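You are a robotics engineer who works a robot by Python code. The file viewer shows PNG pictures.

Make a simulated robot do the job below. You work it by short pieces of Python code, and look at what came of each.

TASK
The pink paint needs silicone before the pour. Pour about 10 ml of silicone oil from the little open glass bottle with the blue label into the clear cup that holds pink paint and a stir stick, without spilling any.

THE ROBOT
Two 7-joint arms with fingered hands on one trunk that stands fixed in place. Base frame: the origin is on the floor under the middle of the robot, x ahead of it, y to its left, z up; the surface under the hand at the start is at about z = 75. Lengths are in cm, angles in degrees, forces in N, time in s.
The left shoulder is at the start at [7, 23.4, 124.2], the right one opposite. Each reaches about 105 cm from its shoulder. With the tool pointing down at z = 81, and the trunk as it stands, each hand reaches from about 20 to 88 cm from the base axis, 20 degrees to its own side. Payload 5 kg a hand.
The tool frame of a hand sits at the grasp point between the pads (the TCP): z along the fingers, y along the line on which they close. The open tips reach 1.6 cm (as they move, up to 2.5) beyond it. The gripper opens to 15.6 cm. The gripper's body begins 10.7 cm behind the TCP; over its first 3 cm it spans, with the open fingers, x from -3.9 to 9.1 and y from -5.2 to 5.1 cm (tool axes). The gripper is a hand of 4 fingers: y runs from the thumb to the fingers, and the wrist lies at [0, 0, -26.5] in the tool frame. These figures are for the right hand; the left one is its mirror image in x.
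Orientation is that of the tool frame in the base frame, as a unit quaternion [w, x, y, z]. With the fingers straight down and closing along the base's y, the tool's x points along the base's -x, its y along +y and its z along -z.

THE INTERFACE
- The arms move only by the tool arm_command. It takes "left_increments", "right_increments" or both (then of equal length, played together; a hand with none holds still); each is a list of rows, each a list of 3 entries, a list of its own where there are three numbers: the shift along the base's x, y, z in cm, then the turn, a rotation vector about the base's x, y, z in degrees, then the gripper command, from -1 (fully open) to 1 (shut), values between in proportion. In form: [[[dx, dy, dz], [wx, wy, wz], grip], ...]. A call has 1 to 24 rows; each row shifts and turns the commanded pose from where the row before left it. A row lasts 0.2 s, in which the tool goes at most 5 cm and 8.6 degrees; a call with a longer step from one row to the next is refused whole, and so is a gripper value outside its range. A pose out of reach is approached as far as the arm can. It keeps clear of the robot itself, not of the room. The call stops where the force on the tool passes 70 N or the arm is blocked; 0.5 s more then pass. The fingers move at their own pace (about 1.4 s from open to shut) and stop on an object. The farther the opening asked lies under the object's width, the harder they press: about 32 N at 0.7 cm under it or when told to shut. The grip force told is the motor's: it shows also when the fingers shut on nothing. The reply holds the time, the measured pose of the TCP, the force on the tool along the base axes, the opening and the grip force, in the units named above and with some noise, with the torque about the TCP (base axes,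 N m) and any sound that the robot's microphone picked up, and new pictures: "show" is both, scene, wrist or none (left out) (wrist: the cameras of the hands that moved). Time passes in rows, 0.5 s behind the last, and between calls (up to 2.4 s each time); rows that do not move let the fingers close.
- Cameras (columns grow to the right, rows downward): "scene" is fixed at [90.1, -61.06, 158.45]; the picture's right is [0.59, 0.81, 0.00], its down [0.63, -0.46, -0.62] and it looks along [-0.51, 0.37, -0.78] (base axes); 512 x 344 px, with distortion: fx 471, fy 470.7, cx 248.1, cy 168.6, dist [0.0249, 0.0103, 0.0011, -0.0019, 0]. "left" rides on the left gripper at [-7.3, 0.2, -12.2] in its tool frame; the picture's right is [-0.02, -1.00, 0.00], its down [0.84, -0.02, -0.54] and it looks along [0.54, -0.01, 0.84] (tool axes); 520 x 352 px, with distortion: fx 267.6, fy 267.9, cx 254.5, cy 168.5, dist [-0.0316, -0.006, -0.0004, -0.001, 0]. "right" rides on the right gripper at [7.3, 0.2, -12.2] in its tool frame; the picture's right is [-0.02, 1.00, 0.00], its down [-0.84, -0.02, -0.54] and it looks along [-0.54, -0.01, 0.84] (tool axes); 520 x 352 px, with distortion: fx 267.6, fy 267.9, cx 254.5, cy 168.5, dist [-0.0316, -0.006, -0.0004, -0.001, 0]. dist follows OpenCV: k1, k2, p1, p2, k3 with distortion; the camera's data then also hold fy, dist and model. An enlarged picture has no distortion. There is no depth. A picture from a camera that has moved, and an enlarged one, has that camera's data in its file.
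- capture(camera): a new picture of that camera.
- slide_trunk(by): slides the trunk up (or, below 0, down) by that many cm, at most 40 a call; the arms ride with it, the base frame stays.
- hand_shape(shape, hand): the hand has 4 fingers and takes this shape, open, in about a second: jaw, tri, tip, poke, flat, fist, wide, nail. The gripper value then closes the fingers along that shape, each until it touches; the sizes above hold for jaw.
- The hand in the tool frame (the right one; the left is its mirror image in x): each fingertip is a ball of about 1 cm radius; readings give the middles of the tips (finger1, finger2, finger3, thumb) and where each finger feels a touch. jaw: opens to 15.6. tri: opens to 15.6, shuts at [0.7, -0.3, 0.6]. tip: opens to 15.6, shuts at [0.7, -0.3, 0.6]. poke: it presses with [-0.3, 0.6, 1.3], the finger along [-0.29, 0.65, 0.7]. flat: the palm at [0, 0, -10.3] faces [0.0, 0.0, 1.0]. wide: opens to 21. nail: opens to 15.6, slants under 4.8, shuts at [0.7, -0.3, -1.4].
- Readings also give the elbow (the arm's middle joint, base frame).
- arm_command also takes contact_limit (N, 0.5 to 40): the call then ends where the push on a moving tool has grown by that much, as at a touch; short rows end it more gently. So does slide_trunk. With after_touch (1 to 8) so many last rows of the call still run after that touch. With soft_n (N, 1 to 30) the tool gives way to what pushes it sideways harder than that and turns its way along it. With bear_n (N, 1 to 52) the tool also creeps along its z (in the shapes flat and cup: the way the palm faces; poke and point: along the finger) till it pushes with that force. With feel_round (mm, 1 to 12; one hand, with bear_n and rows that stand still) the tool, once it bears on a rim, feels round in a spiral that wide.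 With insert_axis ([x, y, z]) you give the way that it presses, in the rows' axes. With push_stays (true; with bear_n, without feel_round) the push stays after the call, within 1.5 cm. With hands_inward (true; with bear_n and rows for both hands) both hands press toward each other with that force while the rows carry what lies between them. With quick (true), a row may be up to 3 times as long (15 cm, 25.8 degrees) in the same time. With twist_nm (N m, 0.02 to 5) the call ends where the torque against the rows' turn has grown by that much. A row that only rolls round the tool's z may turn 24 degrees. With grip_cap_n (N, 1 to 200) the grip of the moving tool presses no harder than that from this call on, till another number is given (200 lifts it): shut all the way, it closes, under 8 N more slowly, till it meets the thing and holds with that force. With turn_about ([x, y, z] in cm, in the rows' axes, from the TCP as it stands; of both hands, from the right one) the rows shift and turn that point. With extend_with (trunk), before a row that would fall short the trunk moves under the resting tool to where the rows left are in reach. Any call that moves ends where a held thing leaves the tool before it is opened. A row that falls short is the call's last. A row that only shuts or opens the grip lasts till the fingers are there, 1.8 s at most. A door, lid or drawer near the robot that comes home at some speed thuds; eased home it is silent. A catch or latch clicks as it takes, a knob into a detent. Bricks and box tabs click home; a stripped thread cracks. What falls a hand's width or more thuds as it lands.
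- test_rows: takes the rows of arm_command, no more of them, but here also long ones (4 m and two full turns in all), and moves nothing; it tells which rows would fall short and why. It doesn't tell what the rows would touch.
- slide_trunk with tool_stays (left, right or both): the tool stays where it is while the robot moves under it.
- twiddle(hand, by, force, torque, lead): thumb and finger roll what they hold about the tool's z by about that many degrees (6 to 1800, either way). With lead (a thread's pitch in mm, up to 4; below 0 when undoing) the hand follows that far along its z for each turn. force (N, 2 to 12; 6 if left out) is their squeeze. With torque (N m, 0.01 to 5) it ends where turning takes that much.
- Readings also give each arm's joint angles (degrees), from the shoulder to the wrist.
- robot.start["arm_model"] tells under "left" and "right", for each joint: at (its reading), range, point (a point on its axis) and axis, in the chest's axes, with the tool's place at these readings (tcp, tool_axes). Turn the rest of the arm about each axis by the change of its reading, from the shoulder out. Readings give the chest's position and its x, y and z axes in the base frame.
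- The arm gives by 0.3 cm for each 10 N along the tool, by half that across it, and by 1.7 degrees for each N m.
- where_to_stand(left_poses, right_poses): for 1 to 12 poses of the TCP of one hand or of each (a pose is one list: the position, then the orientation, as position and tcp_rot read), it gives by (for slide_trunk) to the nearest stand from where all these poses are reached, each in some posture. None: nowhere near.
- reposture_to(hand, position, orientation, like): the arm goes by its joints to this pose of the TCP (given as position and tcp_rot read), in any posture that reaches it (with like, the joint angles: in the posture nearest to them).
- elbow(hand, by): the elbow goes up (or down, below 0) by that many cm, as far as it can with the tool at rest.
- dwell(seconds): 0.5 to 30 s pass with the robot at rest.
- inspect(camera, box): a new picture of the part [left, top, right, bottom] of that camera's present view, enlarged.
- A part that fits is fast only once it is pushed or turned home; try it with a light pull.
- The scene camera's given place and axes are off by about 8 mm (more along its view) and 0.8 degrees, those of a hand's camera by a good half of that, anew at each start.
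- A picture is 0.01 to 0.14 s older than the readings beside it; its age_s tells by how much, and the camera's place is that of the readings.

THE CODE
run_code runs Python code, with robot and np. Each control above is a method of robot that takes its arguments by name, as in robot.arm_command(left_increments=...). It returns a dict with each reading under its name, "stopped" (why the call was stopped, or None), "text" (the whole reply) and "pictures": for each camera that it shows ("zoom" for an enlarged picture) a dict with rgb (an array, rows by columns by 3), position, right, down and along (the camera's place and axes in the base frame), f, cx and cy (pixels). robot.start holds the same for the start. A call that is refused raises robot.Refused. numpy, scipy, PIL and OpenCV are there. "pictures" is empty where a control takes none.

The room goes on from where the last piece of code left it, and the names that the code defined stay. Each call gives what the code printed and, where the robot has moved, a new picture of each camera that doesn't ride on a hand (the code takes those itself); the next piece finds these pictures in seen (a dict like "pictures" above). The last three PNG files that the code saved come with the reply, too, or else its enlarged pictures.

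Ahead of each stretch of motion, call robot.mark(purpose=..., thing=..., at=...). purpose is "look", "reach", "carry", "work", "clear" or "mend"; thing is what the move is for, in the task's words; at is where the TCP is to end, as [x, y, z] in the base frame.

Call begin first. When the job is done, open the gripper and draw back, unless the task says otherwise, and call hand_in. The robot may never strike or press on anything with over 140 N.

Request:
begin()

```text
The code runs in /workdir/runs/start0.
t: 0.0
left_position: [53.37, 2.33, 107.12]
left_tcp_rot: [-0.001, 0.001, 1.0, 0.0]
left_ft_force: [0.3, 0.0, -0.4]
left_ft_torque: [0.02, 0.0, -0.02]
left_width: 15.59
left_grip_force: 0.0
left_shape: jaw
left_fingertips: [[-2.13, 8.82, 0.55], [2.17, 8.78, 0.58], [2.19, -8.76, 0.65], [-2.21, -8.79, 0.57]]
left_joint angles: [77.9, 31.6, -63.7, 97.8, -98.1, 110.9, -27.7]
left_elbow: [38.06, 39.3, 119.18]
right_position: [50.65, -57.13, 114.6]
right_tcp_rot: [0.0, 0.0, 1.0, -0.001]
right_ft_force: [1.1, 0.3, 0.4]
right_ft_torque: [-0.02, 0.01, -0.02]
right_width: 15.59
right_grip_force: 0.0
right_shape: jaw
right_fingertips: [[2.17, 8.75, 0.57], [-2.14, 8.69, 0.59], [-2.21, -8.75, 0.62], [2.15, -8.67, 0.65]]
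right_joint angles: [46.3, 85.0, -20.7, 85.1, -96.2, 115.2, 86.5]
right_elbow: [11.94, -58.45, 123.5]
trunk travel left (down, up): [-62.8, 31.2]
chest position: [-0.05, -0.12, 124.2]
chest axes: [[1.0, 0.0002, -0.0001], [-0.0002, 1.0, 0.0002], [0.0001, -0.0002, 1.0]]
at 0 s; pictures: scene
```

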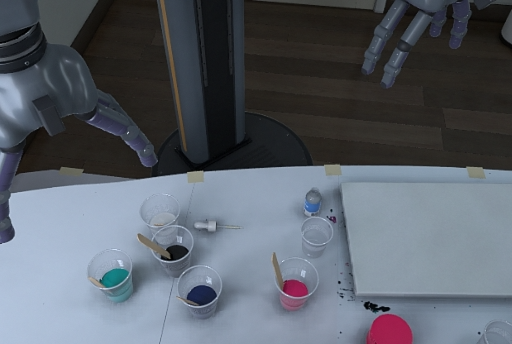

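```python
from PIL import Image
import cv2
print(robot.start.keys())
print(robot.start['arm_model'])
def save(p,name,s=1):
    im=Image.fromarray(p['rgb'])
    if s!=1: im=im.resize((im.width*s,im.height*s),Image.LANCZOS)
    im.save(name)
S0=robot.capture(camera='scene')['pictures']['scene']
L0=robot.capture(camera='left')['pictures']['left']
R0=robot.capture(camera='right')['pictures']['right']
save(S0,'s0.png',2);save(L0,'l0.png',2);save(R0,'r0.png',2)
for p in (S0,L0,R0): print({k:v for k,v in p.items() if k!='rgb'})
```

```text
dict_keys(['stopped', 'text', 't', 'left_position', 'left_tcp_rot', 'left_ft_force', 'left_ft_torque', 'left_width', 'left_grip_force', 'left_shape', 'left_fingertips', 'left_joint angles', 'left_elbow', 'right_position', 'right_tcp_rot', 'right_ft_force', 'right_ft_torque', 'right_width', 'right_grip_force', 'right_shape', 'right_fingertips', 'right_joint angles', 'right_elbow', 'trunk travel left (down, up)', 'chest position', 'chest axes', 'pictures', 'arm_model'])
{'left': {'at': [77.85, 31.62, -63.65, 97.78, -98.13, 110.87, -27.72], 'range': [[-66.0, 170.0], [-23.0, 147.0], [-147.0, 147.0], [2.0, 144.0], [-164.0, 164.0], [-115.0, 115.0], [-172.0, 172.0]], 'point': [[6.98, 15.72, 0.01], [6.98, 23.38, 0.0], [15.76, 28.91, -1.88], [38.05, 39.3, -5.19], [46.88, 29.48, -0.81], [53.38, 2.56, 9.44], [53.38, 2.56, 3.94]], 'axis': [[0.0, -1.0, 0.0002], [0.2103, 0.0002, 0.9776], [-0.8325, -0.5242, 0.1792], [0.039, -0.3781, -0.9249], [-0.4349, 0.8269, -0.3564], [0.8851, 0.4655, 0.0], [-0.0001, 0.0002, 1.0]], 'slides': [False, False, False, False, False, False, False], 'tcp': [53.38, 2.56, -17.02], 'tool_axes': [[-1.0, -0.0003, -0.0001], [-0.0003, 1.0, -0.0002], [0.0001, -0.0002, -1.0]]}, 'right': {'at': [46.28, 84.98, -20.74, 85.06, -96.18, 115.16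, 86.52], 'range': [[-66.0, 170.0], [-23.0, 147.0], [-147.0, 147.0], [2.0, 144.0], [-164.0, 164.0], [-115.0, 115.0], [-172.0, 172.0]], 'point': [[6.98, -15.67, 0.01], [6.98, -23.33, 0.01], [7.65, -33.84, -0.62], [12.16, -58.24, -0.68], [24.33, -62.25, 4.75], [50.7, -57.05, 16.97], [50.7, -57.05, 11.47]], 'axis': [[0.0, -1.0, 0.0002], [-0.691, -0.0001, -0.7228], [0.0632, -0.9962, -0.0602], [-0.4286, -0.0816, 0.8998], [0.9034, -0.0549, 0.4253], [0.0607, 0.9982, -0.0001], [0.0002, -0.0002, -1.0]], 'slides': [False, False, False, False, False, False, False], 'tcp': [50.71, -57.06, -9.49], 'tool_axes': [[-1.0, 0.0, -0.0002], [0.0, 1.0, -0.0002], [0.0002, -0.0002, -1.0]]}}
{'position': array([ 90.1 , -61.06, 158.45]), 'right': array([0.5884, 0.8086, 0.    ]), 'down': array([ 0.6313, -0.4594, -0.6248]), 'along': array([-0.5051,  0.3676, -0.7808]), 'f': 471.0, 'cx': 248.1, 'cy': 168.6, 'fy': 470.7, 'dist': array([ 0.0249,  0.0103,  0.0011, -0.0019,  0.    ]), 'model': 'radial', 'age_s': 0.022}
{'position': array([ 60.66,   2.68, 119.41]), 'right': array([ 2.430e-02, -9.997e-01, -2.000e-04]), 'down': array([-0.8387, -0.0205,  0.5443]), 'along': array([-0.5441, -0.013 , -0.8389]), 'f': 267.6, 'cx': 254.5, 'cy': 168.5, 'fy': 267.9, 'dist': array([-0.0316, -0.006 , -0.0004, -0.001 ,  0.    ]), 'model': 'radial', 'age_s': 0.022}
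{'position': array([ 43.5 , -56.96, 126.73]), 'right': array([0.0251, 0.9997, 0.0014]), 'down': array([ 0.8389, -0.0218,  0.5439]), 'along': array([ 0.5437, -0.0125, -0.8392]), 'f': 267.6, 'cx': 254.5, 'cy': 168.5, 'fy': 267.9, 'dist': array([-0.0316, -0.006 , -0.0004, -0.001 ,  0.    ]), 'model': 'radial', 'age_s': 0.021}
at 0 s; pictures: s0.png, l0.png, r0.png
```

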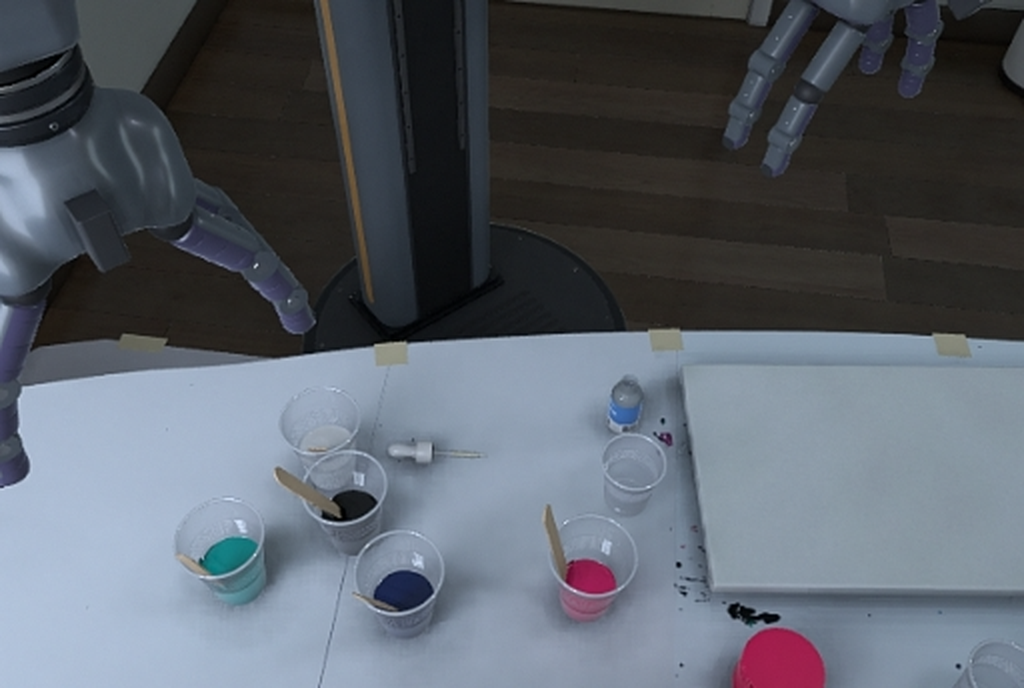

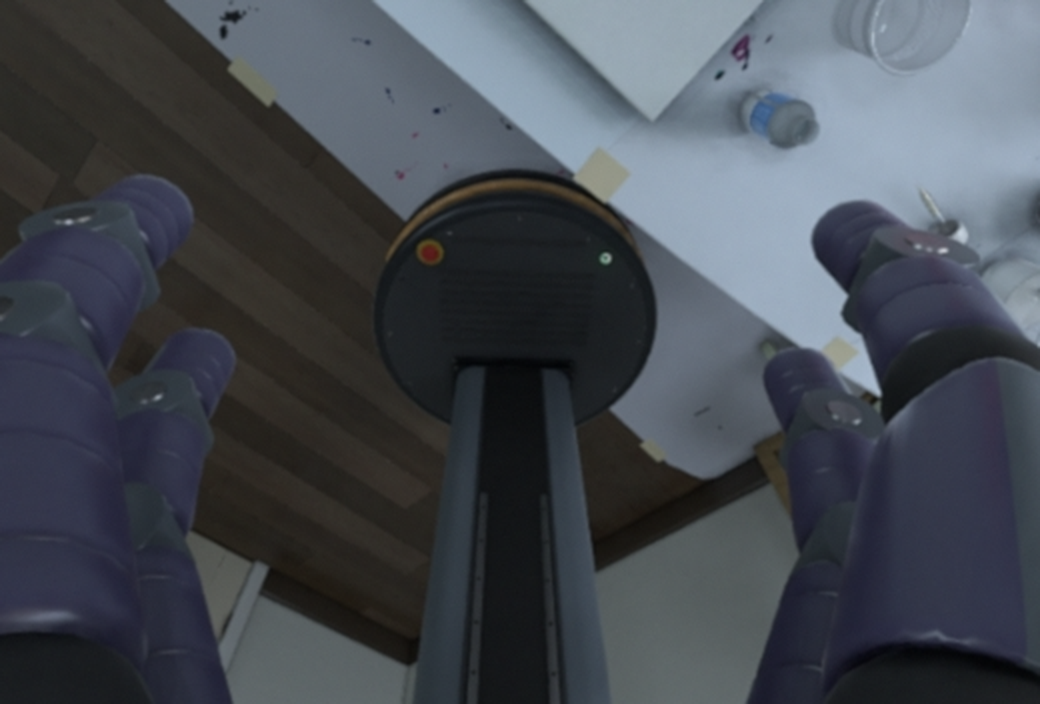

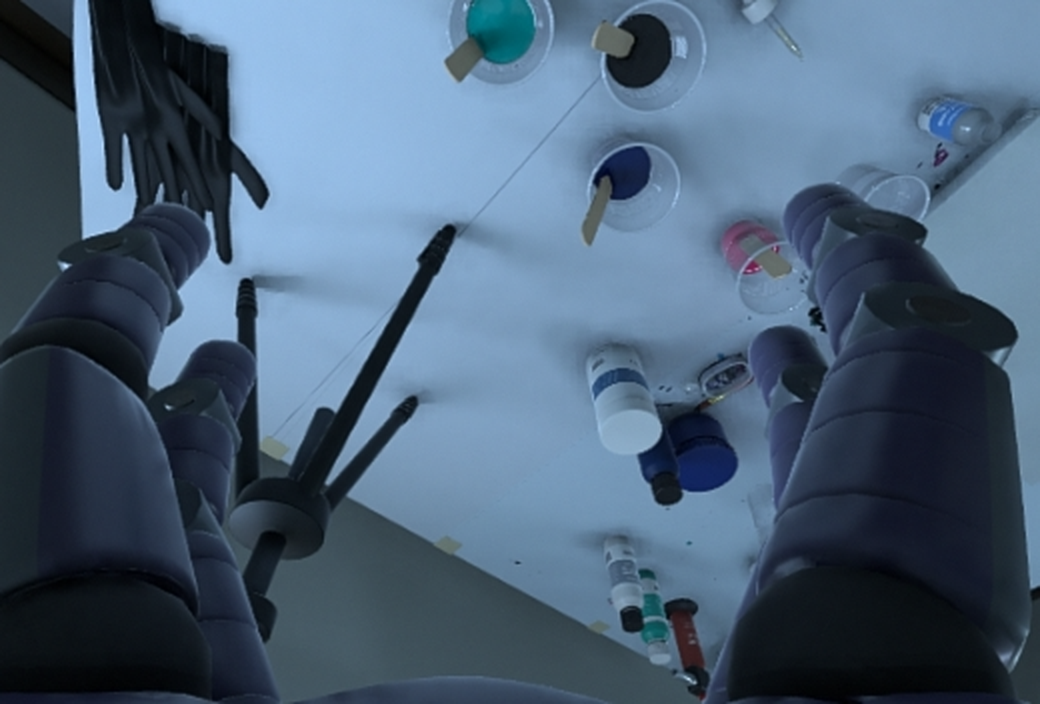

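```python
Zs_b=robot.inspect(camera='scene',box=[282,180,346,234])['pictures']['zoom']
Zs_c=robot.inspect(camera='scene',box=[255,240,335,320])['pictures']['zoom']
Zl_b=robot.inspect(camera='left',box=[350,25,430,85])['pictures']['zoom']
for p,n in ((Zs_b,'a'),(Zs_c,'b'),(Zl_b,'c')):
    print(p['rgb'].shape,{k:v for k,v in p.items() if k!='rgb'}); save(p,n+'.png')
```

```text
(346, 512, 3) {'position': array([ 90.1 , -61.06, 158.45]), 'right': array([0.5884, 0.8086, 0.    ]), 'down': array([ 0.6313, -0.4594, -0.6248]), 'along': array([-0.5051,  0.3676, -0.7808]), 'f': 3015.4, 'cx': -166.0, 'cy': -73.1, 'age_s': 0.022}
(346, 512, 3) {'position': array([ 90.1 , -61.06, 158.45]), 'right': array([0.5884, 0.8086, 0.    ]), 'down': array([ 0.6313, -0.4594, -0.6248]), 'along': array([-0.5051,  0.3676, -0.7808]), 'f': 2043.6, 'cx': 52.5, 'cy': -309.5, 'age_s': 0.022}
(353, 520, 3) {'position': array([ 60.66,   2.68, 119.41]), 'right': array([ 2.430e-02, -9.997e-01, -2.000e-04]), 'down': array([-0.8387, -0.0205,  0.5443]), 'along': array([-0.5441, -0.013 , -0.8389]), 'f': 1490.4, 'cx': -512.1, 'cy': 821.1, 'age_s': 0.022}
at 0 s; pictures: a.png, b.png, c.png
```

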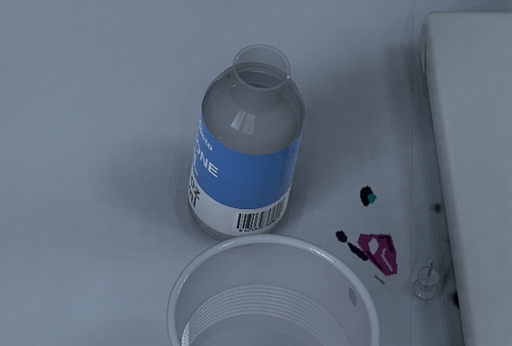

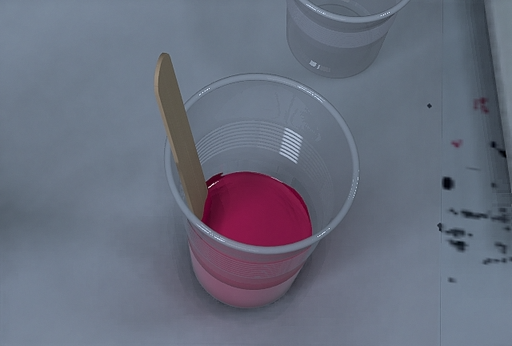

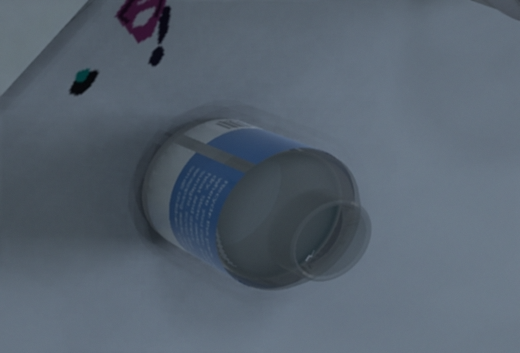

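```python
Zr_b=robot.inspect(camera='right',box=[450,35,510,85])['pictures']['zoom']
Zr_c=robot.inspect(camera='right',box=[350,75,480,170])['pictures']['zoom']
Zs_b2=robot.inspect(camera='scene',box=[297,184,329,220])['pictures']['zoom']
for p,n in ((Zr_b,'a'),(Zr_c,'b'),(Zs_b2,'c')):
    print(p['rgb'].shape,{k:v for k,v in p.items() if k!='rgb'}); save(p,n+'.png',2)
```

```text
(353, 520, 3) {'position': array([ 43.5 , -56.96, 126.73]), 'right': array([0.0251, 0.9997, 0.0014]), 'down': array([ 0.8389, -0.0218,  0.5439]), 'along': array([ 0.5437, -0.0125, -0.8392]), 'f': 1713.1, 'cx': -1247.0, 'cy': 900.3, 'age_s': 0.021}
(353, 520, 3) {'position': array([ 43.5 , -56.96, 126.73]), 'right': array([0.0251, 0.9997, 0.0014]), 'down': array([ 0.8389, -0.0218,  0.5439]), 'along': array([ 0.5437, -0.0125, -0.8392]), 'f': 961.6, 'cx': -332.7, 'cy': 347.1, 'age_s': 0.021}
(346, 512, 3) {'position': array([ 90.1 , -61.06, 158.45]), 'right': array([0.5884, 0.8086, 0.    ]), 'down': array([ 0.6313, -0.4594, -0.6248]), 'along': array([-0.5051,  0.3676, -0.7808]), 'f': 4512.8, 'cx': -365.7, 'cy': -147.2, 'age_s': 0.022}
at 0 s; pictures: a.png, b.png, c.png
```

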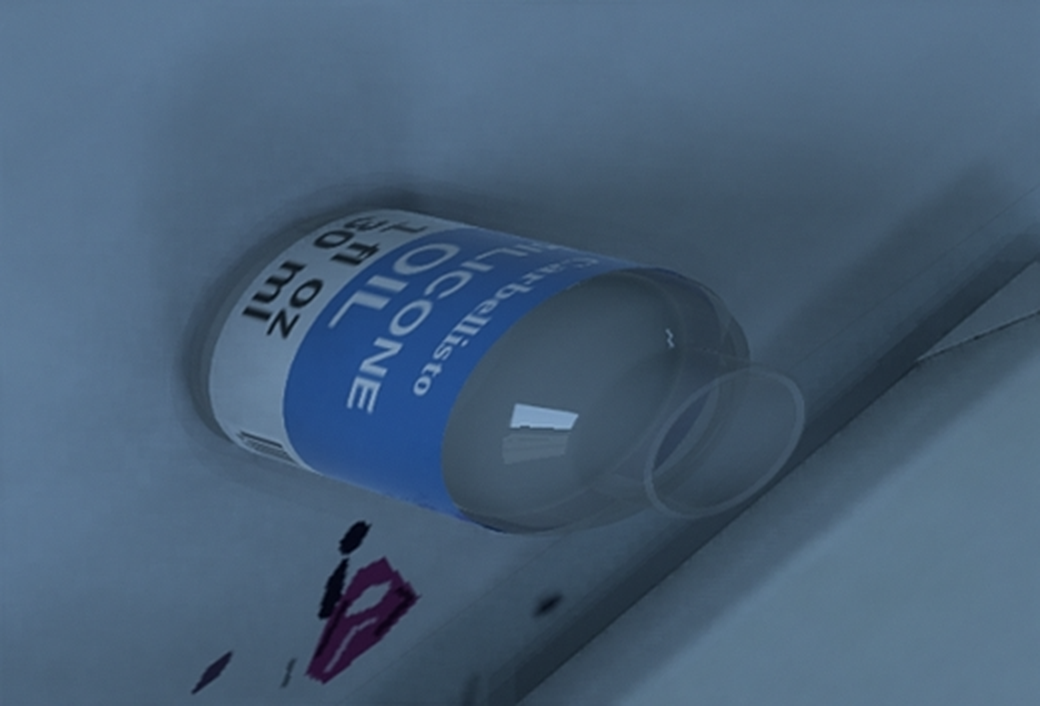

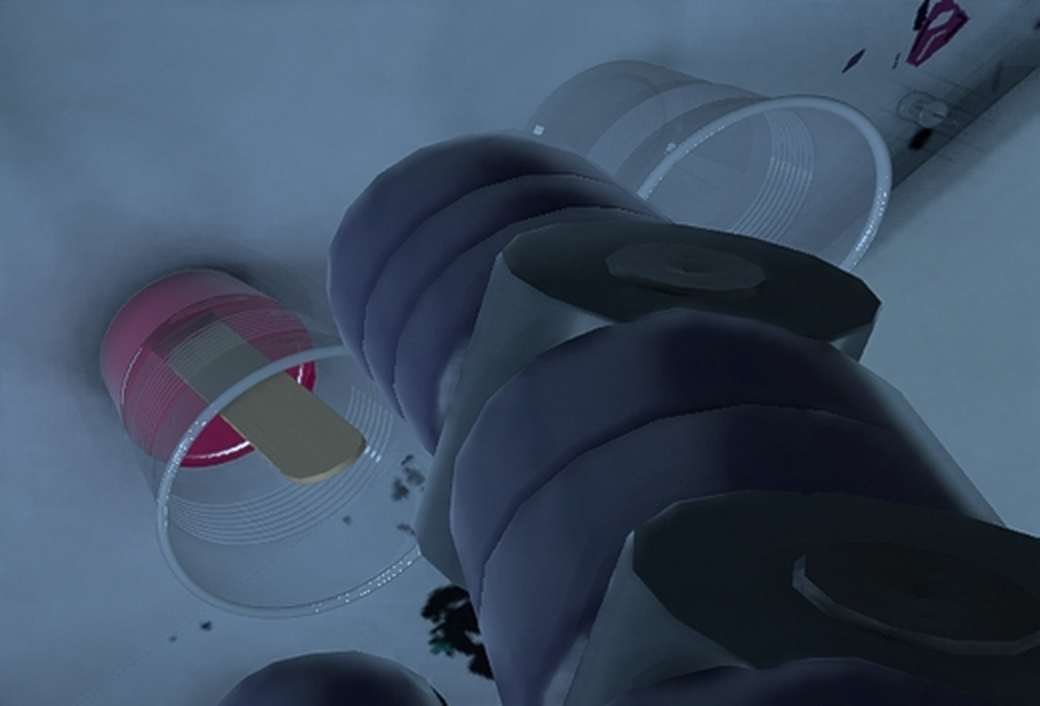

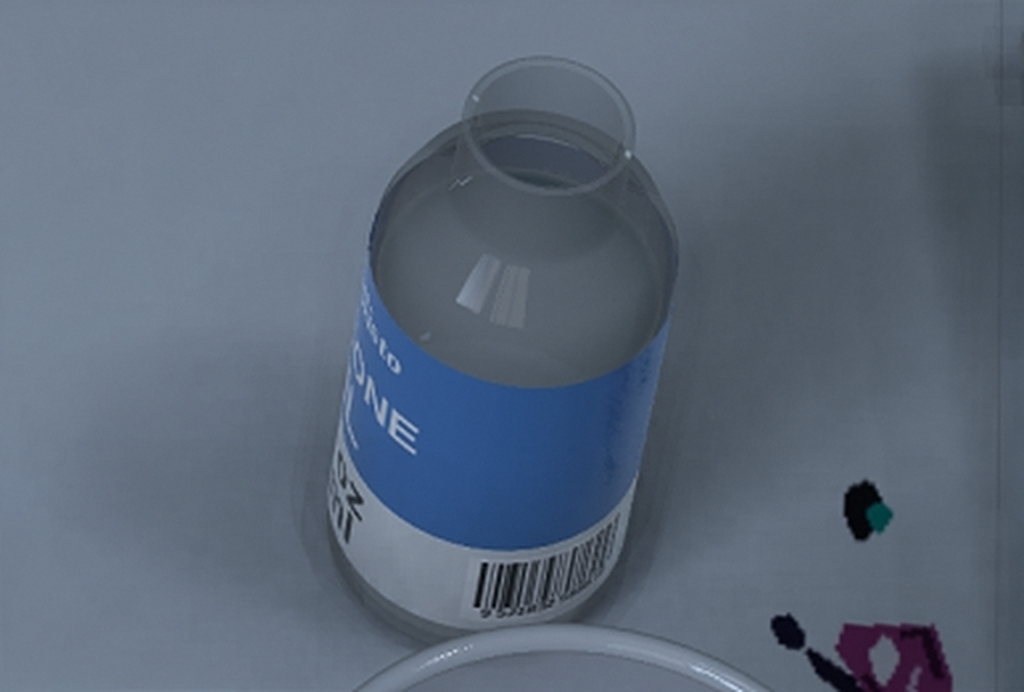

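```python
from scipy.spatial.transform import Rotation as Rot
from scipy.optimize import least_squares
def ray(p,u,v):
    if 'dist' in p:
        K=np.array([[p['f'],0,p['cx']],[0,p.get('fy',p['f']),p['cy']],[0,0,1.]])
        x,y=cv2.undistortPoints(np.array([[[u,v]]],float),K,np.array(p['dist']))[0,0]
    else: x,y=(u-p['cx'])/p['f'],(v-p['cy'])/p['f']
    d=np.array(p['along'])+x*np.array(p['right'])+y*np.array(p['down'])
    return np.array(p['position'],float),d/np.linalg.norm(d)
def proj(p,X):
    X=np.atleast_2d(X)-p['position']
    z=X@p['along'];x=X@p['right']/z;y=X@p['down']/z
    if 'dist' in p:
        k1,k2,p1,p2,k3=p['dist'];r2=x*x+y*y;s=1+k1*r2+k2*r2*r2
        x,y=x*s+2*p1*x*y+p2*(r2+2*x*x),y*s+p1*(r2+2*y*y)+2*p2*x*y
    return np.c_[p['cx']+p['f']*x,p['cy']+p.get('fy',p['f'])*y]
def onz(p,u,v,z):
    o,d=ray(p,u,v);return o+d*(z-o[2])/d[2]
def tri(*obs):
    A=np.zeros((3,3));b=np.zeros(3);rs=[ray(*o) for o in obs]
    for o,d in rs:
        M=np.eye(3)-np.outer(d,d);A+=M;b+=M@o
    X=np.linalg.solve(A,b)
    return X.round(2),[round(float(np.linalg.norm(np.cross(X-o,d))),2) for o,d in rs]
np.set_printoptions(precision=2,suppress=True)
print('mouth',tri((Zr_b,362,221),(Zs_b2,274,62.5),(Zl_b,331,240)))
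print('mouth LR',tri((Zr_b,362,221),(Zl_b,331,240)))
print('splat',tri((Zr_b,177,269),(Zs_b2,432,255),(Zl_b,84,81)))
print('splat LR',tri((Zr_b,273,302),(Zl_b,84,81)))
print('splat2',tri((Zr_b,177,269),(Zs_b2,394,316),(Zl_b,156,56)))
print('splat1',tri((Zr_b,273,302),(Zs_b2,432,255),(Zl_b,84,81)))
print('stick top',tri((Zr_c,166,235),(Zs_c,164,54)))
for z in (75,83,84,85):
    print(z,onz(Zs_c,262,162,z),onz(Zr_c,152,241,z))
```

```text
mouth (array([ 53.35, -17.59,  82.26]), [0.08, 0.2, 0.15])
mouth LR (array([ 53.44, -17.48,  82.24]), [0.03, 0.03])
splat (array([ 55.93, -14.13,  73.93]), [0.9, 0.71, 0.3])
splat LR (array([ 56.51, -13.24,  75.95]), [0.49, 0.49])
splat2 (array([ 56.35, -15.52,  74.48]), [0.11, 0.23, 0.2])
splat1 (array([ 56.28, -13.73,  75.68]), [0.82, 0.86, 0.58])
stick top (array([ 62.36, -35.83,  89.67]), [0.21, 0.21])
75 [ 63.11 -29.98  75.  ] [ 70.2  -28.53  75.  ]
83 [ 65.7  -32.96  83.  ] [ 66.07 -32.93  83.  ]
84 [ 66.02 -33.33  84.  ] [ 65.56 -33.48  84.  ]
85 [ 66.35 -33.7   85.  ] [ 65.04 -34.03  85.  ]
at 0 s; pictures: none, as the robot has not moved
```

```python
def circ(c,r,n=90):
    t=np.linspace(0,2*np.pi,n);return np.c_[c[0]+r*np.cos(t),c[1]+r*np.sin(t),np.full(n,c[2])]
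def fitcirc(p,pts,z):
    P=np.array([onz(p,u,v,z) for u,v in pts])[:,:2]
    r=least_squares(lambda q:np.hypot(*(P-q[:2]).T)-q[2],[*P.mean(0),2]);return r.x.round(2),np.abs(r.fun).max().round(2)
h=lambda L:[(u/2,v/2) for u,v in L]
print('mouth S',fitcirc(Zs_b2,h([(462,112),(545,57),(636,135),(560,194),(490,170),(600,72)]),82.25))
print('mouth R',fitcirc(Zr_b,h([(644,476),(692,519),(805,410),(760,366),(690,390),(770,480)]),82.25))
print('mouth L',fitcirc(Zl_b,[(292,245),(322,280),(370,235),(340,200)],82.25))
for z in (79,79.5,80):
    print('labeltop',z,fitcirc(Zs_b2,h([(372,275),(410,340),(480,378),(550,387),(620,368),(666,320)]),z),fitcirc(Zr_b,h([(443,470),(460,390),(510,315),(580,279),(460,514)]),z),fitcirc(Zl_b,[(217,235),(228,200),(260,165),(298,149),(225,268)],z))
for z in (74.8,75,75.3,75.6):
    print('labelbot',z,fitcirc(Zs_b2,h([(332,520),(350,565),(400,607),(470,628),(600,598)]),z),fitcirc(Zr_b,h([(210,385),(225,315),(275,250),(345,213),(225,432)]),z),fitcirc(Zl_b,[(143,200),(150,167),(180,133),(215,120),(155,228)],z))
for z in (82,82.5,83,83.5):
    print('pinkrim',z,fitcirc(Zs_c,[(250,77),(357,170),(268,251),(168,160),(320,97),(200,228),(325,233)],z),fitcirc(Zr_c,h([(162,520),(200,588),(275,611),(370,583),(330,352),(230,395)]),z))
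```

```text
mouth S (array([ 53.19, -17.68,   0.89]), np.float64(0.02))
mouth R (array([ 53.41, -17.49,   0.9 ]), np.float64(0.04))
mouth L (array([ 53.46, -17.49,   0.9 ]), np.float64(0.0))
labeltop 79 (array([ 52.81, -17.24,   1.66]), np.float64(0.01)) (array([ 53.55, -16.75,   1.67]), np.float64(0.08)) (array([ 53.27, -17.96,   1.72]), np.float64(0.01))
labeltop 79.5 (array([ 53.04, -17.51,   1.65]), np.float64(0.01)) (array([ 53.44, -17.17,   1.65]), np.float64(0.08)) (array([ 53.36, -17.71,   1.7 ]), np.float64(0.01))
labeltop 80 (array([ 53.28, -17.79,   1.64]), np.float64(0.01)) (array([ 53.34, -17.59,   1.64]), np.float64(0.08)) (array([ 53.45, -17.45,   1.67]), np.float64(0.01))
labelbot 74.8 (array([ 53.03, -17.42,   1.74]), np.float64(0.03)) (array([ 53.41, -17.14,   1.63]), np.float64(0.03)) (array([ 53.46, -17.41,   1.58]), np.float64(0.02))
labelbot 75 (array([ 53.11, -17.52,   1.74]), np.float64(0.03)) (array([ 53.38, -17.29,   1.62]), np.float64(0.03)) (array([ 53.5 , -17.32,   1.57]), np.float64(0.02))
labelbot 75.3 (array([ 53.25, -17.68,   1.73]), np.float64(0.03)) (array([ 53.32, -17.52,   1.61]), np.float64(0.03)) (array([ 53.54, -17.18,   1.56]), np.float64(0.02))
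labelbot 75.6 (array([ 53.38, -17.83,   1.73]), np.float64(0.03)) (array([ 53.26, -17.75,   1.6 ]), np.float64(0.03)) (array([ 53.59, -17.05,   1.55]), np.float64(0.02))
pinkrim 82 (array([ 65.36, -32.57,   3.83]), np.float64(0.05)) (array([ 66.7 , -32.17,   3.75]), np.float64(0.03))
pinkrim 82.5 (array([ 65.52, -32.75,   3.8 ]), np.float64(0.05)) (array([ 66.44, -32.44,   3.71]), np.float64(0.03))
pinkrim 83 (array([ 65.68, -32.94,   3.78]), np.float64(0.05)) (array([ 66.18, -32.72,   3.66]), np.float64(0.03))
pinkrim 83.5 (array([ 65.85, -33.13,   3.75]), np.float64(0.05)) (array([ 65.92, -33.  ,   3.62]), np.float64(0.03))
at 0 s; pictures: none, as the robot has not moved
```

```python
Zs_a=robot.inspect(camera='scene',box=[240,170,420,300])['pictures']['zoom']
Zl_a=robot.inspect(camera='left',box=[300,0,520,150])['pictures']['zoom']
Zs_d=robot.inspect(camera='scene',box=[290,230,512,344])['pictures']['zoom']
for p,n in ((Zs_a,'a'),(Zl_a,'b'),(Zs_d,'c')):
    print(p['rgb'].shape,{k:v for k,v in p.items() if k!='rgb'}); save(p,n+'.png',2)
```

```text
(346, 512, 3) {'position': array([ 90.1 , -61.06, 158.45]), 'right': array([0.59, 0.81, 0.  ]), 'down': array([ 0.63, -0.46, -0.62]), 'along': array([-0.51,  0.37, -0.78]), 'f': 1254.5, 'cx': 38.1, 'cy': -3.6, 'age_s': 0.022}
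(353, 520, 3) {'position': array([ 60.66,   2.68, 119.41]), 'right': array([ 0.02, -1.  , -0.  ]), 'down': array([-0.84, -0.02,  0.54]), 'along': array([-0.54, -0.01, -0.84]), 'f': 581.1, 'cx': -99.0, 'cy': 392.2, 'age_s': 0.022}
(346, 512, 3) {'position': array([ 90.1 , -61.06, 158.45]), 'right': array([0.59, 0.81, 0.  ]), 'down': array([ 0.63, -0.46, -0.62]), 'along': array([-0.51,  0.37, -0.78]), 'f': 1094.2, 'cx': -97.3, 'cy': -68.7, 'age_s': 0.022}
at 0 s; pictures: a.png, b.png, c.png
```

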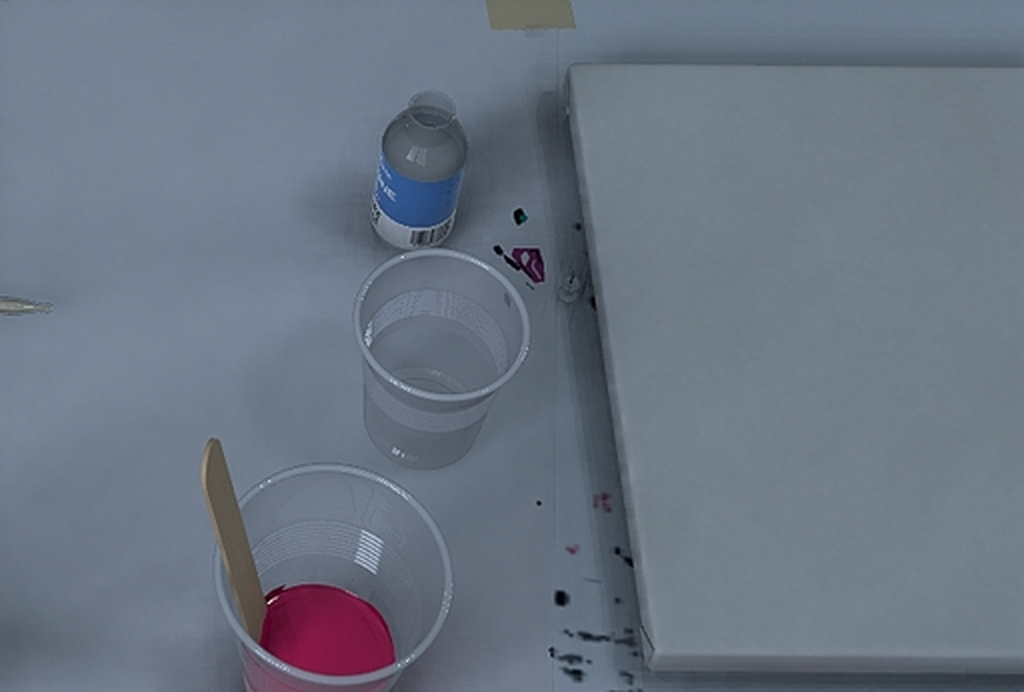

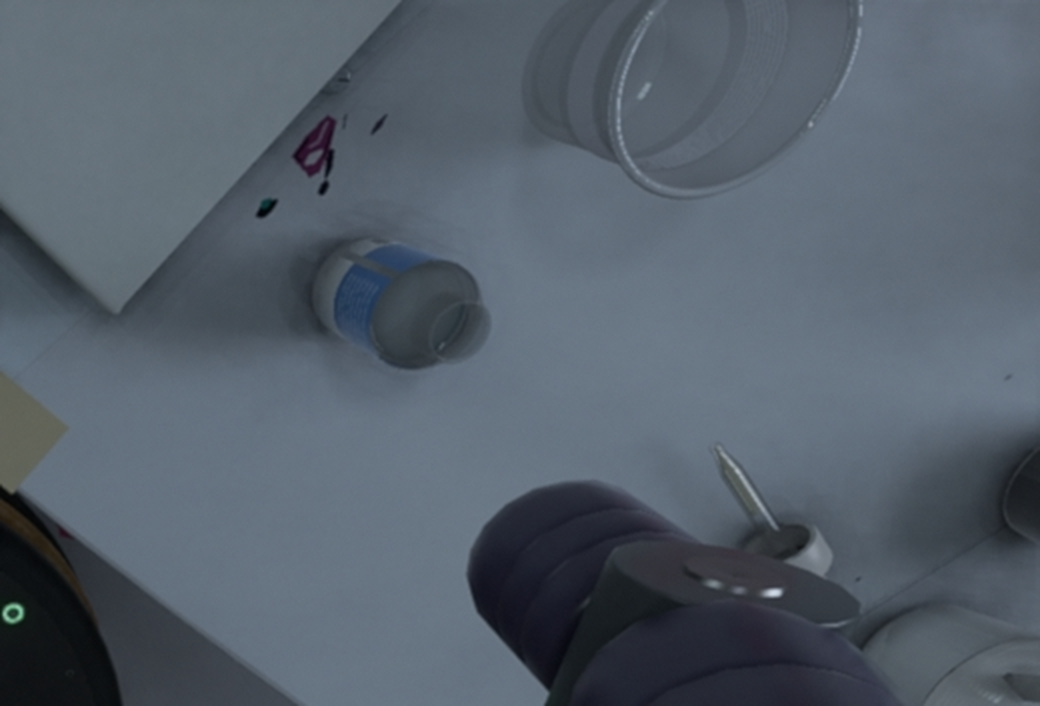

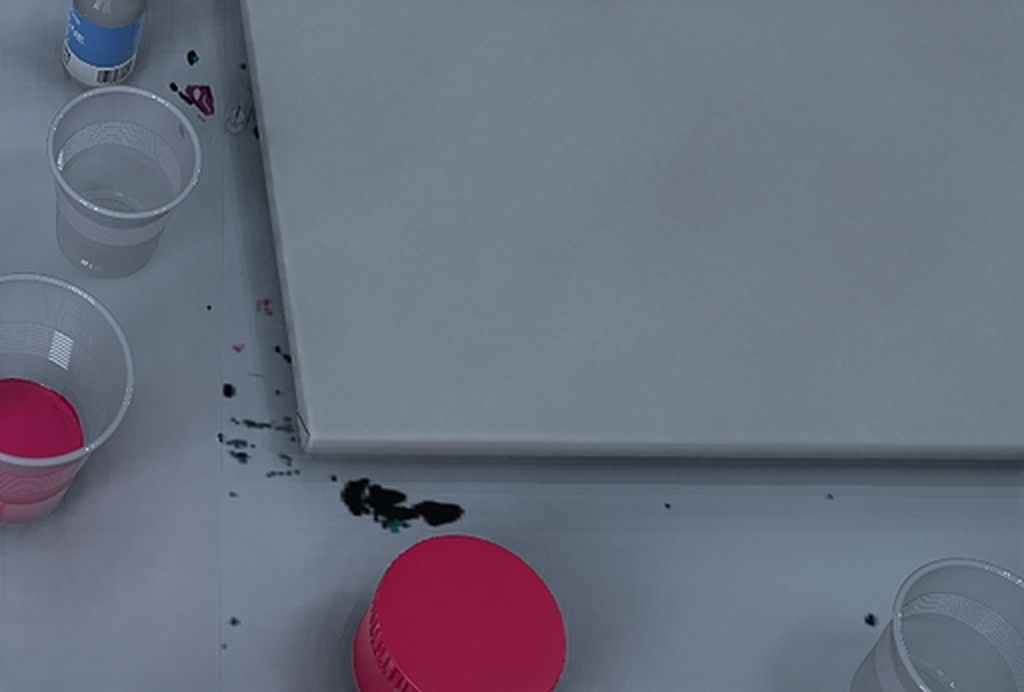

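```python
print('canvas corner',tri((Zs_a,286,32.5),(Zl_a,59,156)))
print('splat green',tri((Zs_a,260,108),(Zl_a,133,104)))
print('splat dot',tri((Zs_a,249,125),(Zl_a,162,94),(Zr_b,177,269)))
print('dropper tip',tri((Zs_a,26,154),(Zl_a,359,223),(R0,400,28)))
for z in (81,82,82.5,83):
    print('water rim',z,fitcirc(Zs_a,h([(357,315),(432,252),(527,330),(450,398),(500,275),(385,372)]),z),fitcirc(Zl_a,h([(613,110),(680,194),(857,20),(810,127),(655,8)]),z),fitcirc(Zr_c,h([(645,198),(800,102),(884,180),(852,265),(720,122)]),z))
for nm,uv in dict(c1=(342,182),c2=(356,295),c3=(511,297)).items(): print(nm,onz(S0,*uv,78))
for nm,uv in dict(blue=(200,285),black=(173,243),white=(161,210),green=(110,268),pink=(297,277),water=(317,231),jar=(390,331)).items(): print(nm,onz(S0,*uv,83.2))
for nm,uv in dict(drop=(195,225),drop2=(240,227),edge1=(196,171),edge2=(333,165),edge3=(475,168),edge0=(70,177)).items(): print(nm,onz(S0,*uv,75))
print('blue stick',tri((S0,177,297),(R0,294,121)),'black stick',tri((S0,139,235),(R0,299,17)),'green',tri((S0,90,278),(R0,226,36)))
print('white bottle',onz(R0,308,182,75),'blue',onz(R0,328,215,75),onz(R0,348,215,75),'legs',onz(R0,225,114,75),onz(R0,206,200,75),onz(R0,123,141,75))
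```

```text
canvas corner (array([52.51, -8.51, 76.86]), [0.26, 0.26])
splat green (array([ 55.63, -13.76,  74.3 ]), [0.22, 0.22])
splat dot (array([ 56.34, -15.54,  74.51]), [0.24, 0.21, 0.11])
dropper tip (array([ 48.45, -31.98,  75.81]), [0.14, 0.08, 0.09])
water rim 81 (array([ 59.93, -22.9 ,   3.02]), np.float64(0.04)) (array([ 60.36, -23.54,   3.14]), np.float64(0.02)) (array([ 60.34, -22.59,   3.01]), np.float64(0.08))
water rim 82 (array([ 60.32, -23.4 ,   2.98]), np.float64(0.04)) (array([ 60.36, -22.86,   3.06]), np.float64(0.02)) (array([ 59.98, -23.34,   2.95]), np.float64(0.07))
water rim 82.5 (array([ 60.52, -23.64,   2.96]), np.float64(0.04)) (array([ 60.37, -22.52,   3.02]), np.float64(0.01)) (array([ 59.79, -23.71,   2.91]), np.float64(0.07))
water rim 83 (array([ 60.71, -23.89,   2.94]), np.float64(0.04)) (array([ 60.37, -22.18,   2.98]), np.float64(0.01)) (array([ 59.61, -24.09,   2.88]), np.float64(0.07))
c1 [52.84 -9.1  78.  ]
c2 [ 72.99 -24.61  78.  ]
c3 [89.34 -2.48 78.  ]
blue [ 57.15 -47.21  83.2 ]
black [ 47.39 -46.8   83.2 ]
white [ 39.83 -45.02  83.2 ]
green [ 45.21 -58.14  83.2 ]
pink [ 65.76 -32.9   83.2 ]
water [ 60.87 -24.02  83.2 ]
jar [ 81.63 -26.83  83.2 ]
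drop [ 41.74 -39.44  75.  ]
drop2 [ 47.62 -32.2   75.  ]
edge1 [ 29.75 -31.69  75.  ]
edge2 [46.67 -5.47 75.  ]
edge3 [66.17 19.89 75.  ]
edge0 [ 14.73 -55.2   75.  ]
blue stick (array([ 59.4 , -51.82,  89.37]), [0.42, 0.42]) black stick (array([ 45.75, -51.55,  88.71]), [0.16, 0.16]) green (array([ 47.75, -61.22,  87.8 ]), [0.45, 0.45])
white bottle [ 81.18 -45.06  75.  ] blue [ 91.95 -38.92  75.  ] [ 92.12 -33.64  75.  ] legs [ 63.65 -63.4   75.  ] [ 86.06 -70.06  75.  ] [ 69.17 -86.11  75.  ]
at 0 s; pictures: none, as the robot has not moved
```

```python
def zavg(cam,box,n=6):
    ps=[robot.inspect(camera=cam,box=box)['pictures']['zoom'] for _ in range(n)]
    p=dict(ps[0]);p['f32']=np.mean([q['rgb'].astype(np.float32) for q in ps],0);p['rgb']=p['f32'].round().astype(np.uint8)
    p['noise']=float(np.std(ps[0]['rgb'].astype(float)-ps[-1]['rgb']));return p
def enh(p,name,lo=None,hi=None,s=2,curves=(),crop=None):
    a=p.get('f32',p['rgb']).astype(np.float32)
    lo=np.percentile(a,3) if lo is None else lo;hi=np.percentile(a,99) if hi is None else hi
    a=np.clip((a-lo)/(hi-lo),0,1)*255
    a=cv2.resize(a,None,fx=s,fy=s,interpolation=cv2.INTER_CUBIC).clip(0,255).astype(np.uint8).copy()
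    for C,col in curves:
        for u,v in proj(p,C): cv2.circle(a,(int(round((u+.5)*s-.5)),int(round((v+.5)*s-.5))),1,col,-1)
    if crop: a=a[crop[1]:crop[3],crop[0]:crop[2]]
    Image.fromarray(a).save(name)
Bs=zavg('scene',[297,184,329,220]);Bl=zavg('left',[362,38,418,80]);Br=zavg('right',[455,42,505,78])
print(Bs['noise'],Bl['noise'],Br['noise'],Bl['f'],Br['f'])
enh(Bs,'a.png',50,135);enh(Bl,'b.png',40,115);enh(Br,'c.png',35,130)
```

```text
1.1215661401315113 1.3338704805213548 1.7908193513920838 2137.9 2365.8
at 0 s; pictures: a.png, b.png, c.png
```

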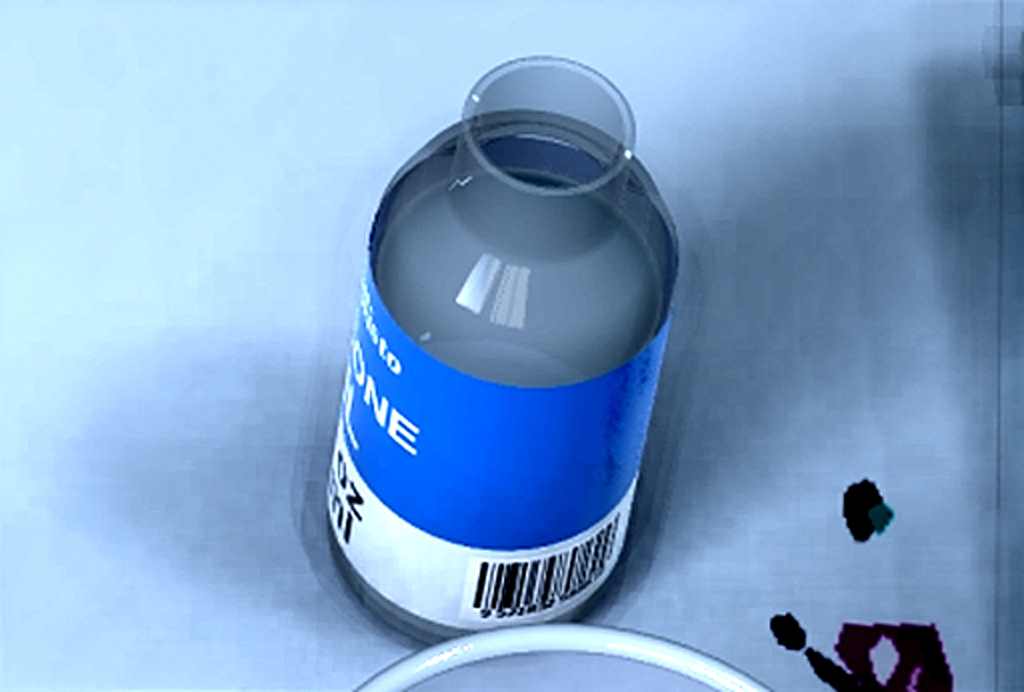

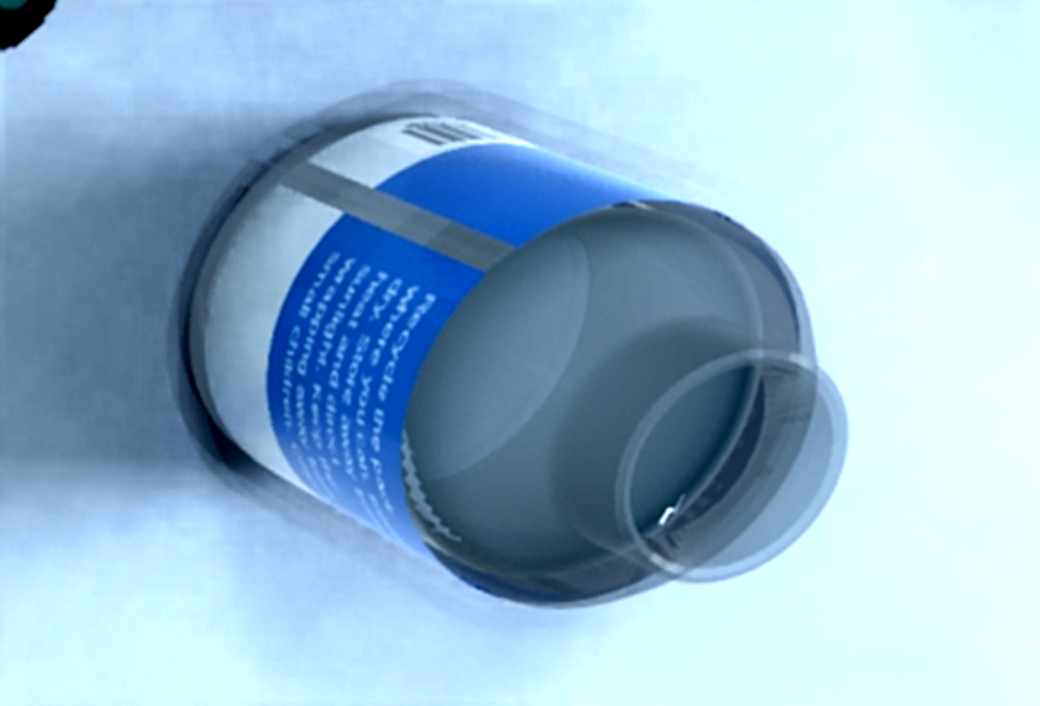

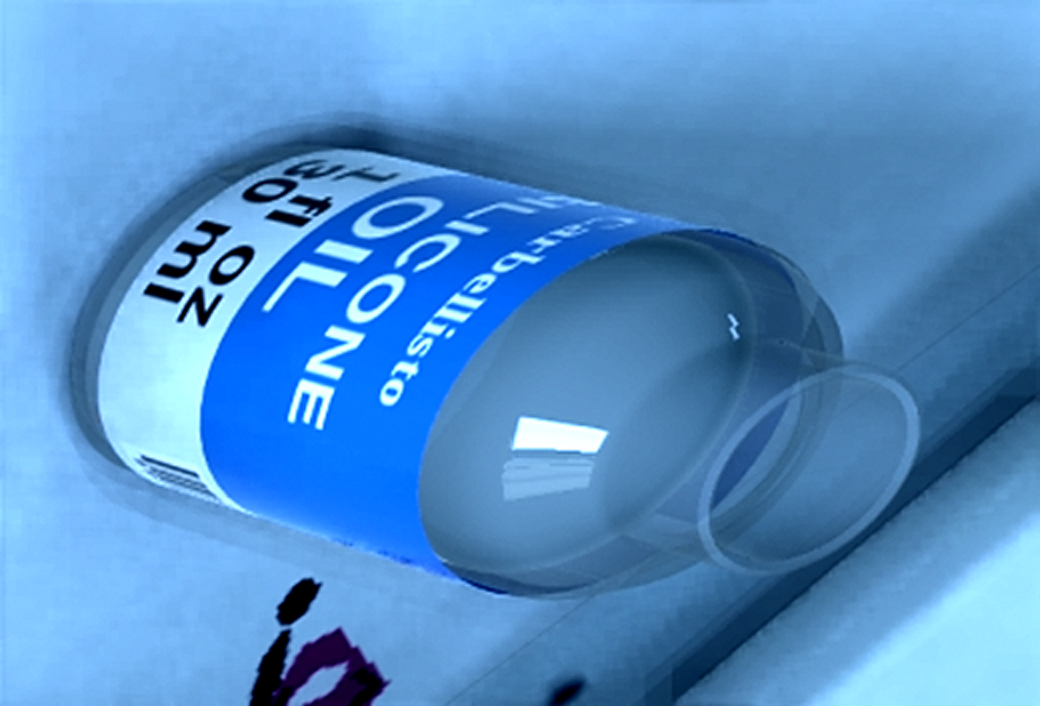

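```python
obs={
'l':(Bl,dict(mouth=[(616,490),(700,581),(848,430),(775,351),(660,390),(810,525)],
 ltop=[(402,460),(425,360),(485,272),(515,247),(600,207),(430,545)],
 liq=[(760,350),(700,222),(720,470),(640,545),(540,572),(470,558),(432,240),(448,220)],
 ibot=[(588,280),(560,370),(500,440),(440,478),(570,238)],
 lbot=[(203,330),(225,250),(278,183),(308,161),(400,118),(225,415)],
 neck=[(552,450),(580,380),(650,325),(710,317),(580,530)])),
's':(Bs,dict(mouth=[(462,112),(545,57),(636,135),(560,194),(490,170),(600,72)],
 ltop=[(372,275),(410,340),(480,378),(550,387),(620,368),(666,320)],
 liq=[(380,270),(410,207),(460,178),(530,170),(600,190),(645,235),(663,290)],
 ibot=[(430,347),(500,340),(560,355),(595,378)],
 lbot=[(332,520),(350,565),(400,607),(470,628),(600,598)],
 neck=[(450,205),(480,245),(545,262),(600,248)])),
'r':(Br,dict(mouth=[(697,520),(750,575),(919,425),(865,362),(760,405),(870,525)],
 ltop=[(417,490),(440,385),(500,308),(600,250),(680,229),(445,567)],
 liq=[(750,320),(735,262),(720,420),(650,500),(560,550),(480,567)],
 lbot=[(98,380),(125,290),(200,205),(320,150),(120,455)],
 neck=[(595,490),(620,410),(690,350)]))}
names=['mouth','ltop','liq','ibot','lbot','neck']
def res(q):
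    out=[]
    zr={n:q[6+2*i:8+2*i] for i,n in enumerate(names)}
    for k,(cam,(p,d)) in enumerate(obs.items()):
        c=q[2*k:2*k+2]
        for n,pts in d.items():
            z,r=zr[n]
            for u,v in h(pts): out.append(np.hypot(*(onz(p,u-.25,v-.25,z)[:2]-c))-r)
    out.append(10*(zr['mouth'][0]-82.25))
    return np.array(out)
r=least_squares(res,[53.4,-17.5]*3+[82.25,.9,79.9,1.65,79.2,1.5,75,1.5,75.2,1.65,81,.9],loss='soft_l1',f_scale=.03)
print(r.x[:6]);print({n:r.x[6+2*i:8+2*i].round(3).tolist() for i,n in enumerate(names)},np.std(r.fun))
bq=r.x
for k,(cam,(p,d)) in enumerate(obs.items()):
    c=bq[2*k:2*k+2]
    enh(p,'abc'[k]+'.png',40,130,curves=[(circ([*c,bq[6+2*i]],bq[7+2*i],60),(255,0,0) if n!='liq' else (255,255,0)) for i,n in enumerate(names)])
```

```text
[ 53.49 -17.46  53.19 -17.68  53.37 -17.47]
{'mouth': [82.25, 0.905], 'ltop': [79.759, 1.619], 'liq': [79.253, 1.577], 'ibot': [76.416, 1.359], 'lbot': [75.232, 1.67], 'neck': [81.018, 0.919]} 0.07134915170548473
at 0 s; pictures: a.png, b.png, c.png
```

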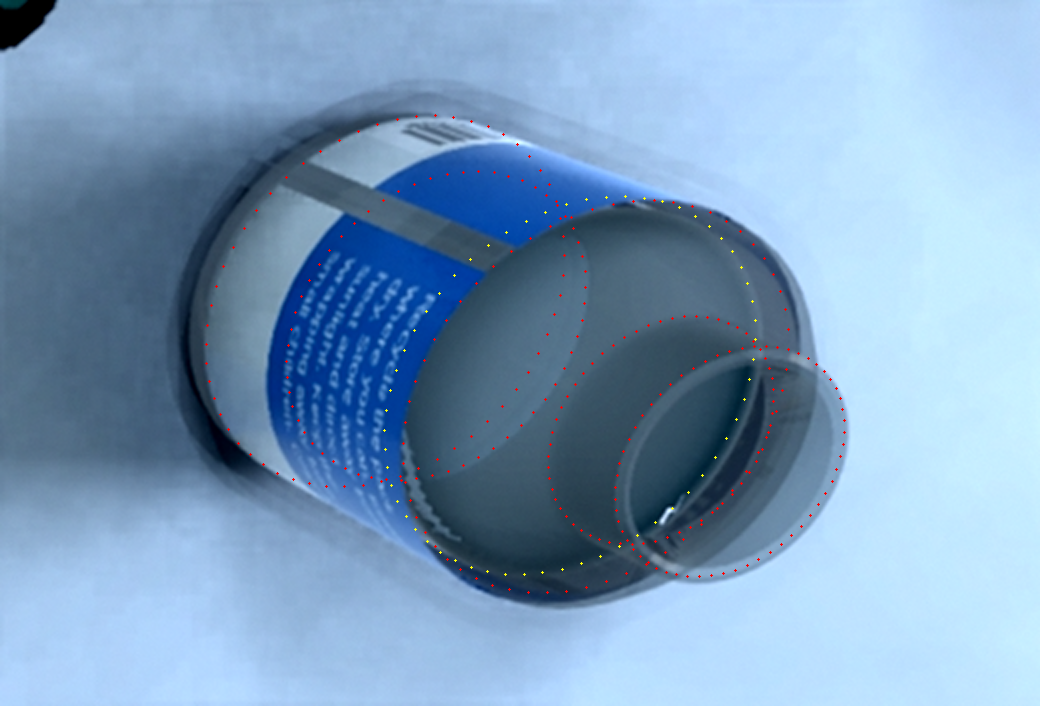

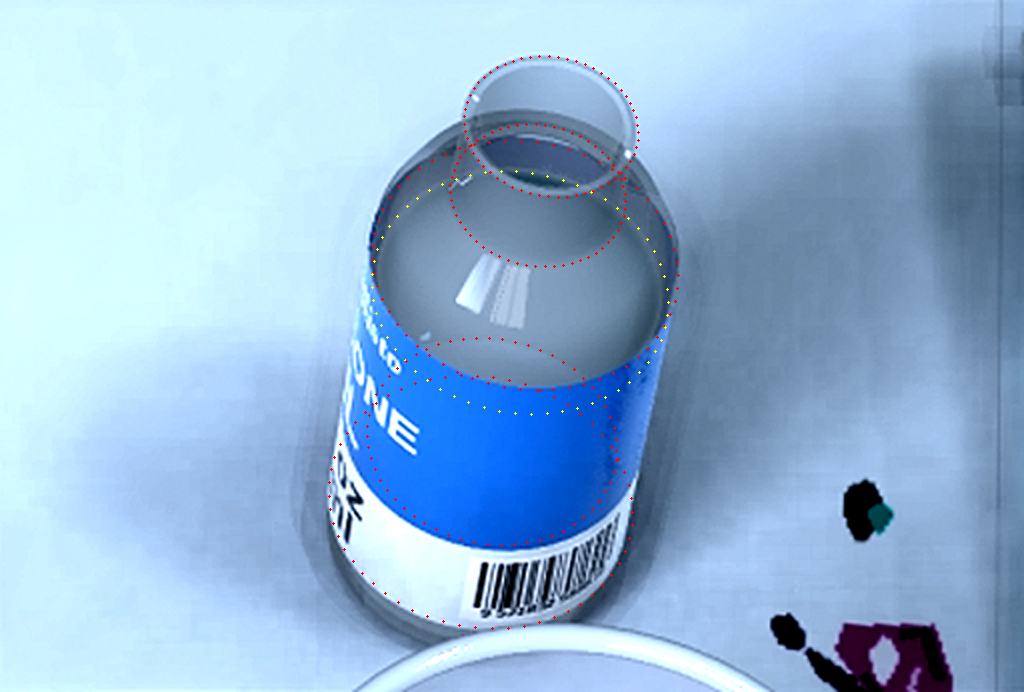

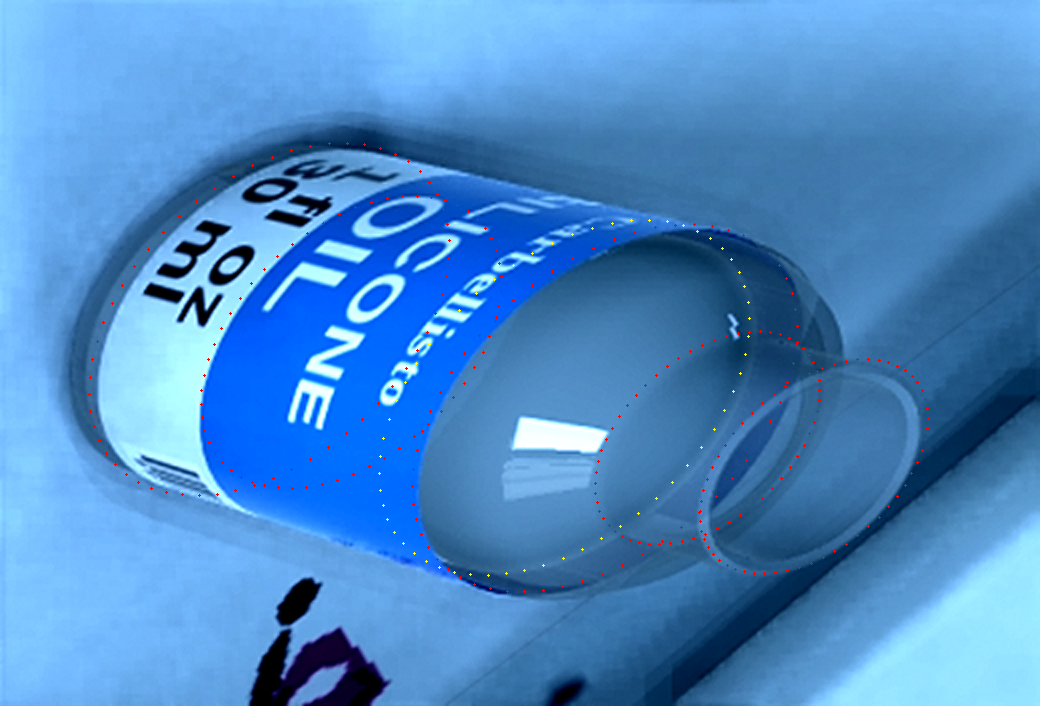

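```python
CBOX=[268,254,326,314]
Cs0=zavg('scene',CBOX,8); Cr0=zavg('right',[355,105,410,160],8)
print(Cs0['f'],Cs0['cx'],Cs0['cy'],Cr0['f'])
enh(Cs0,'a.png',20,170);enh(Cr0,'b.png',20,150)
Cs0b=zavg('scene',[275,272,315,312],8);enh(Cs0b,'c.png',20,170)
```

```text
2727.7 -27.1 -494.3 1693.7
at 0 s; pictures: a.png, b.png, c.png
```

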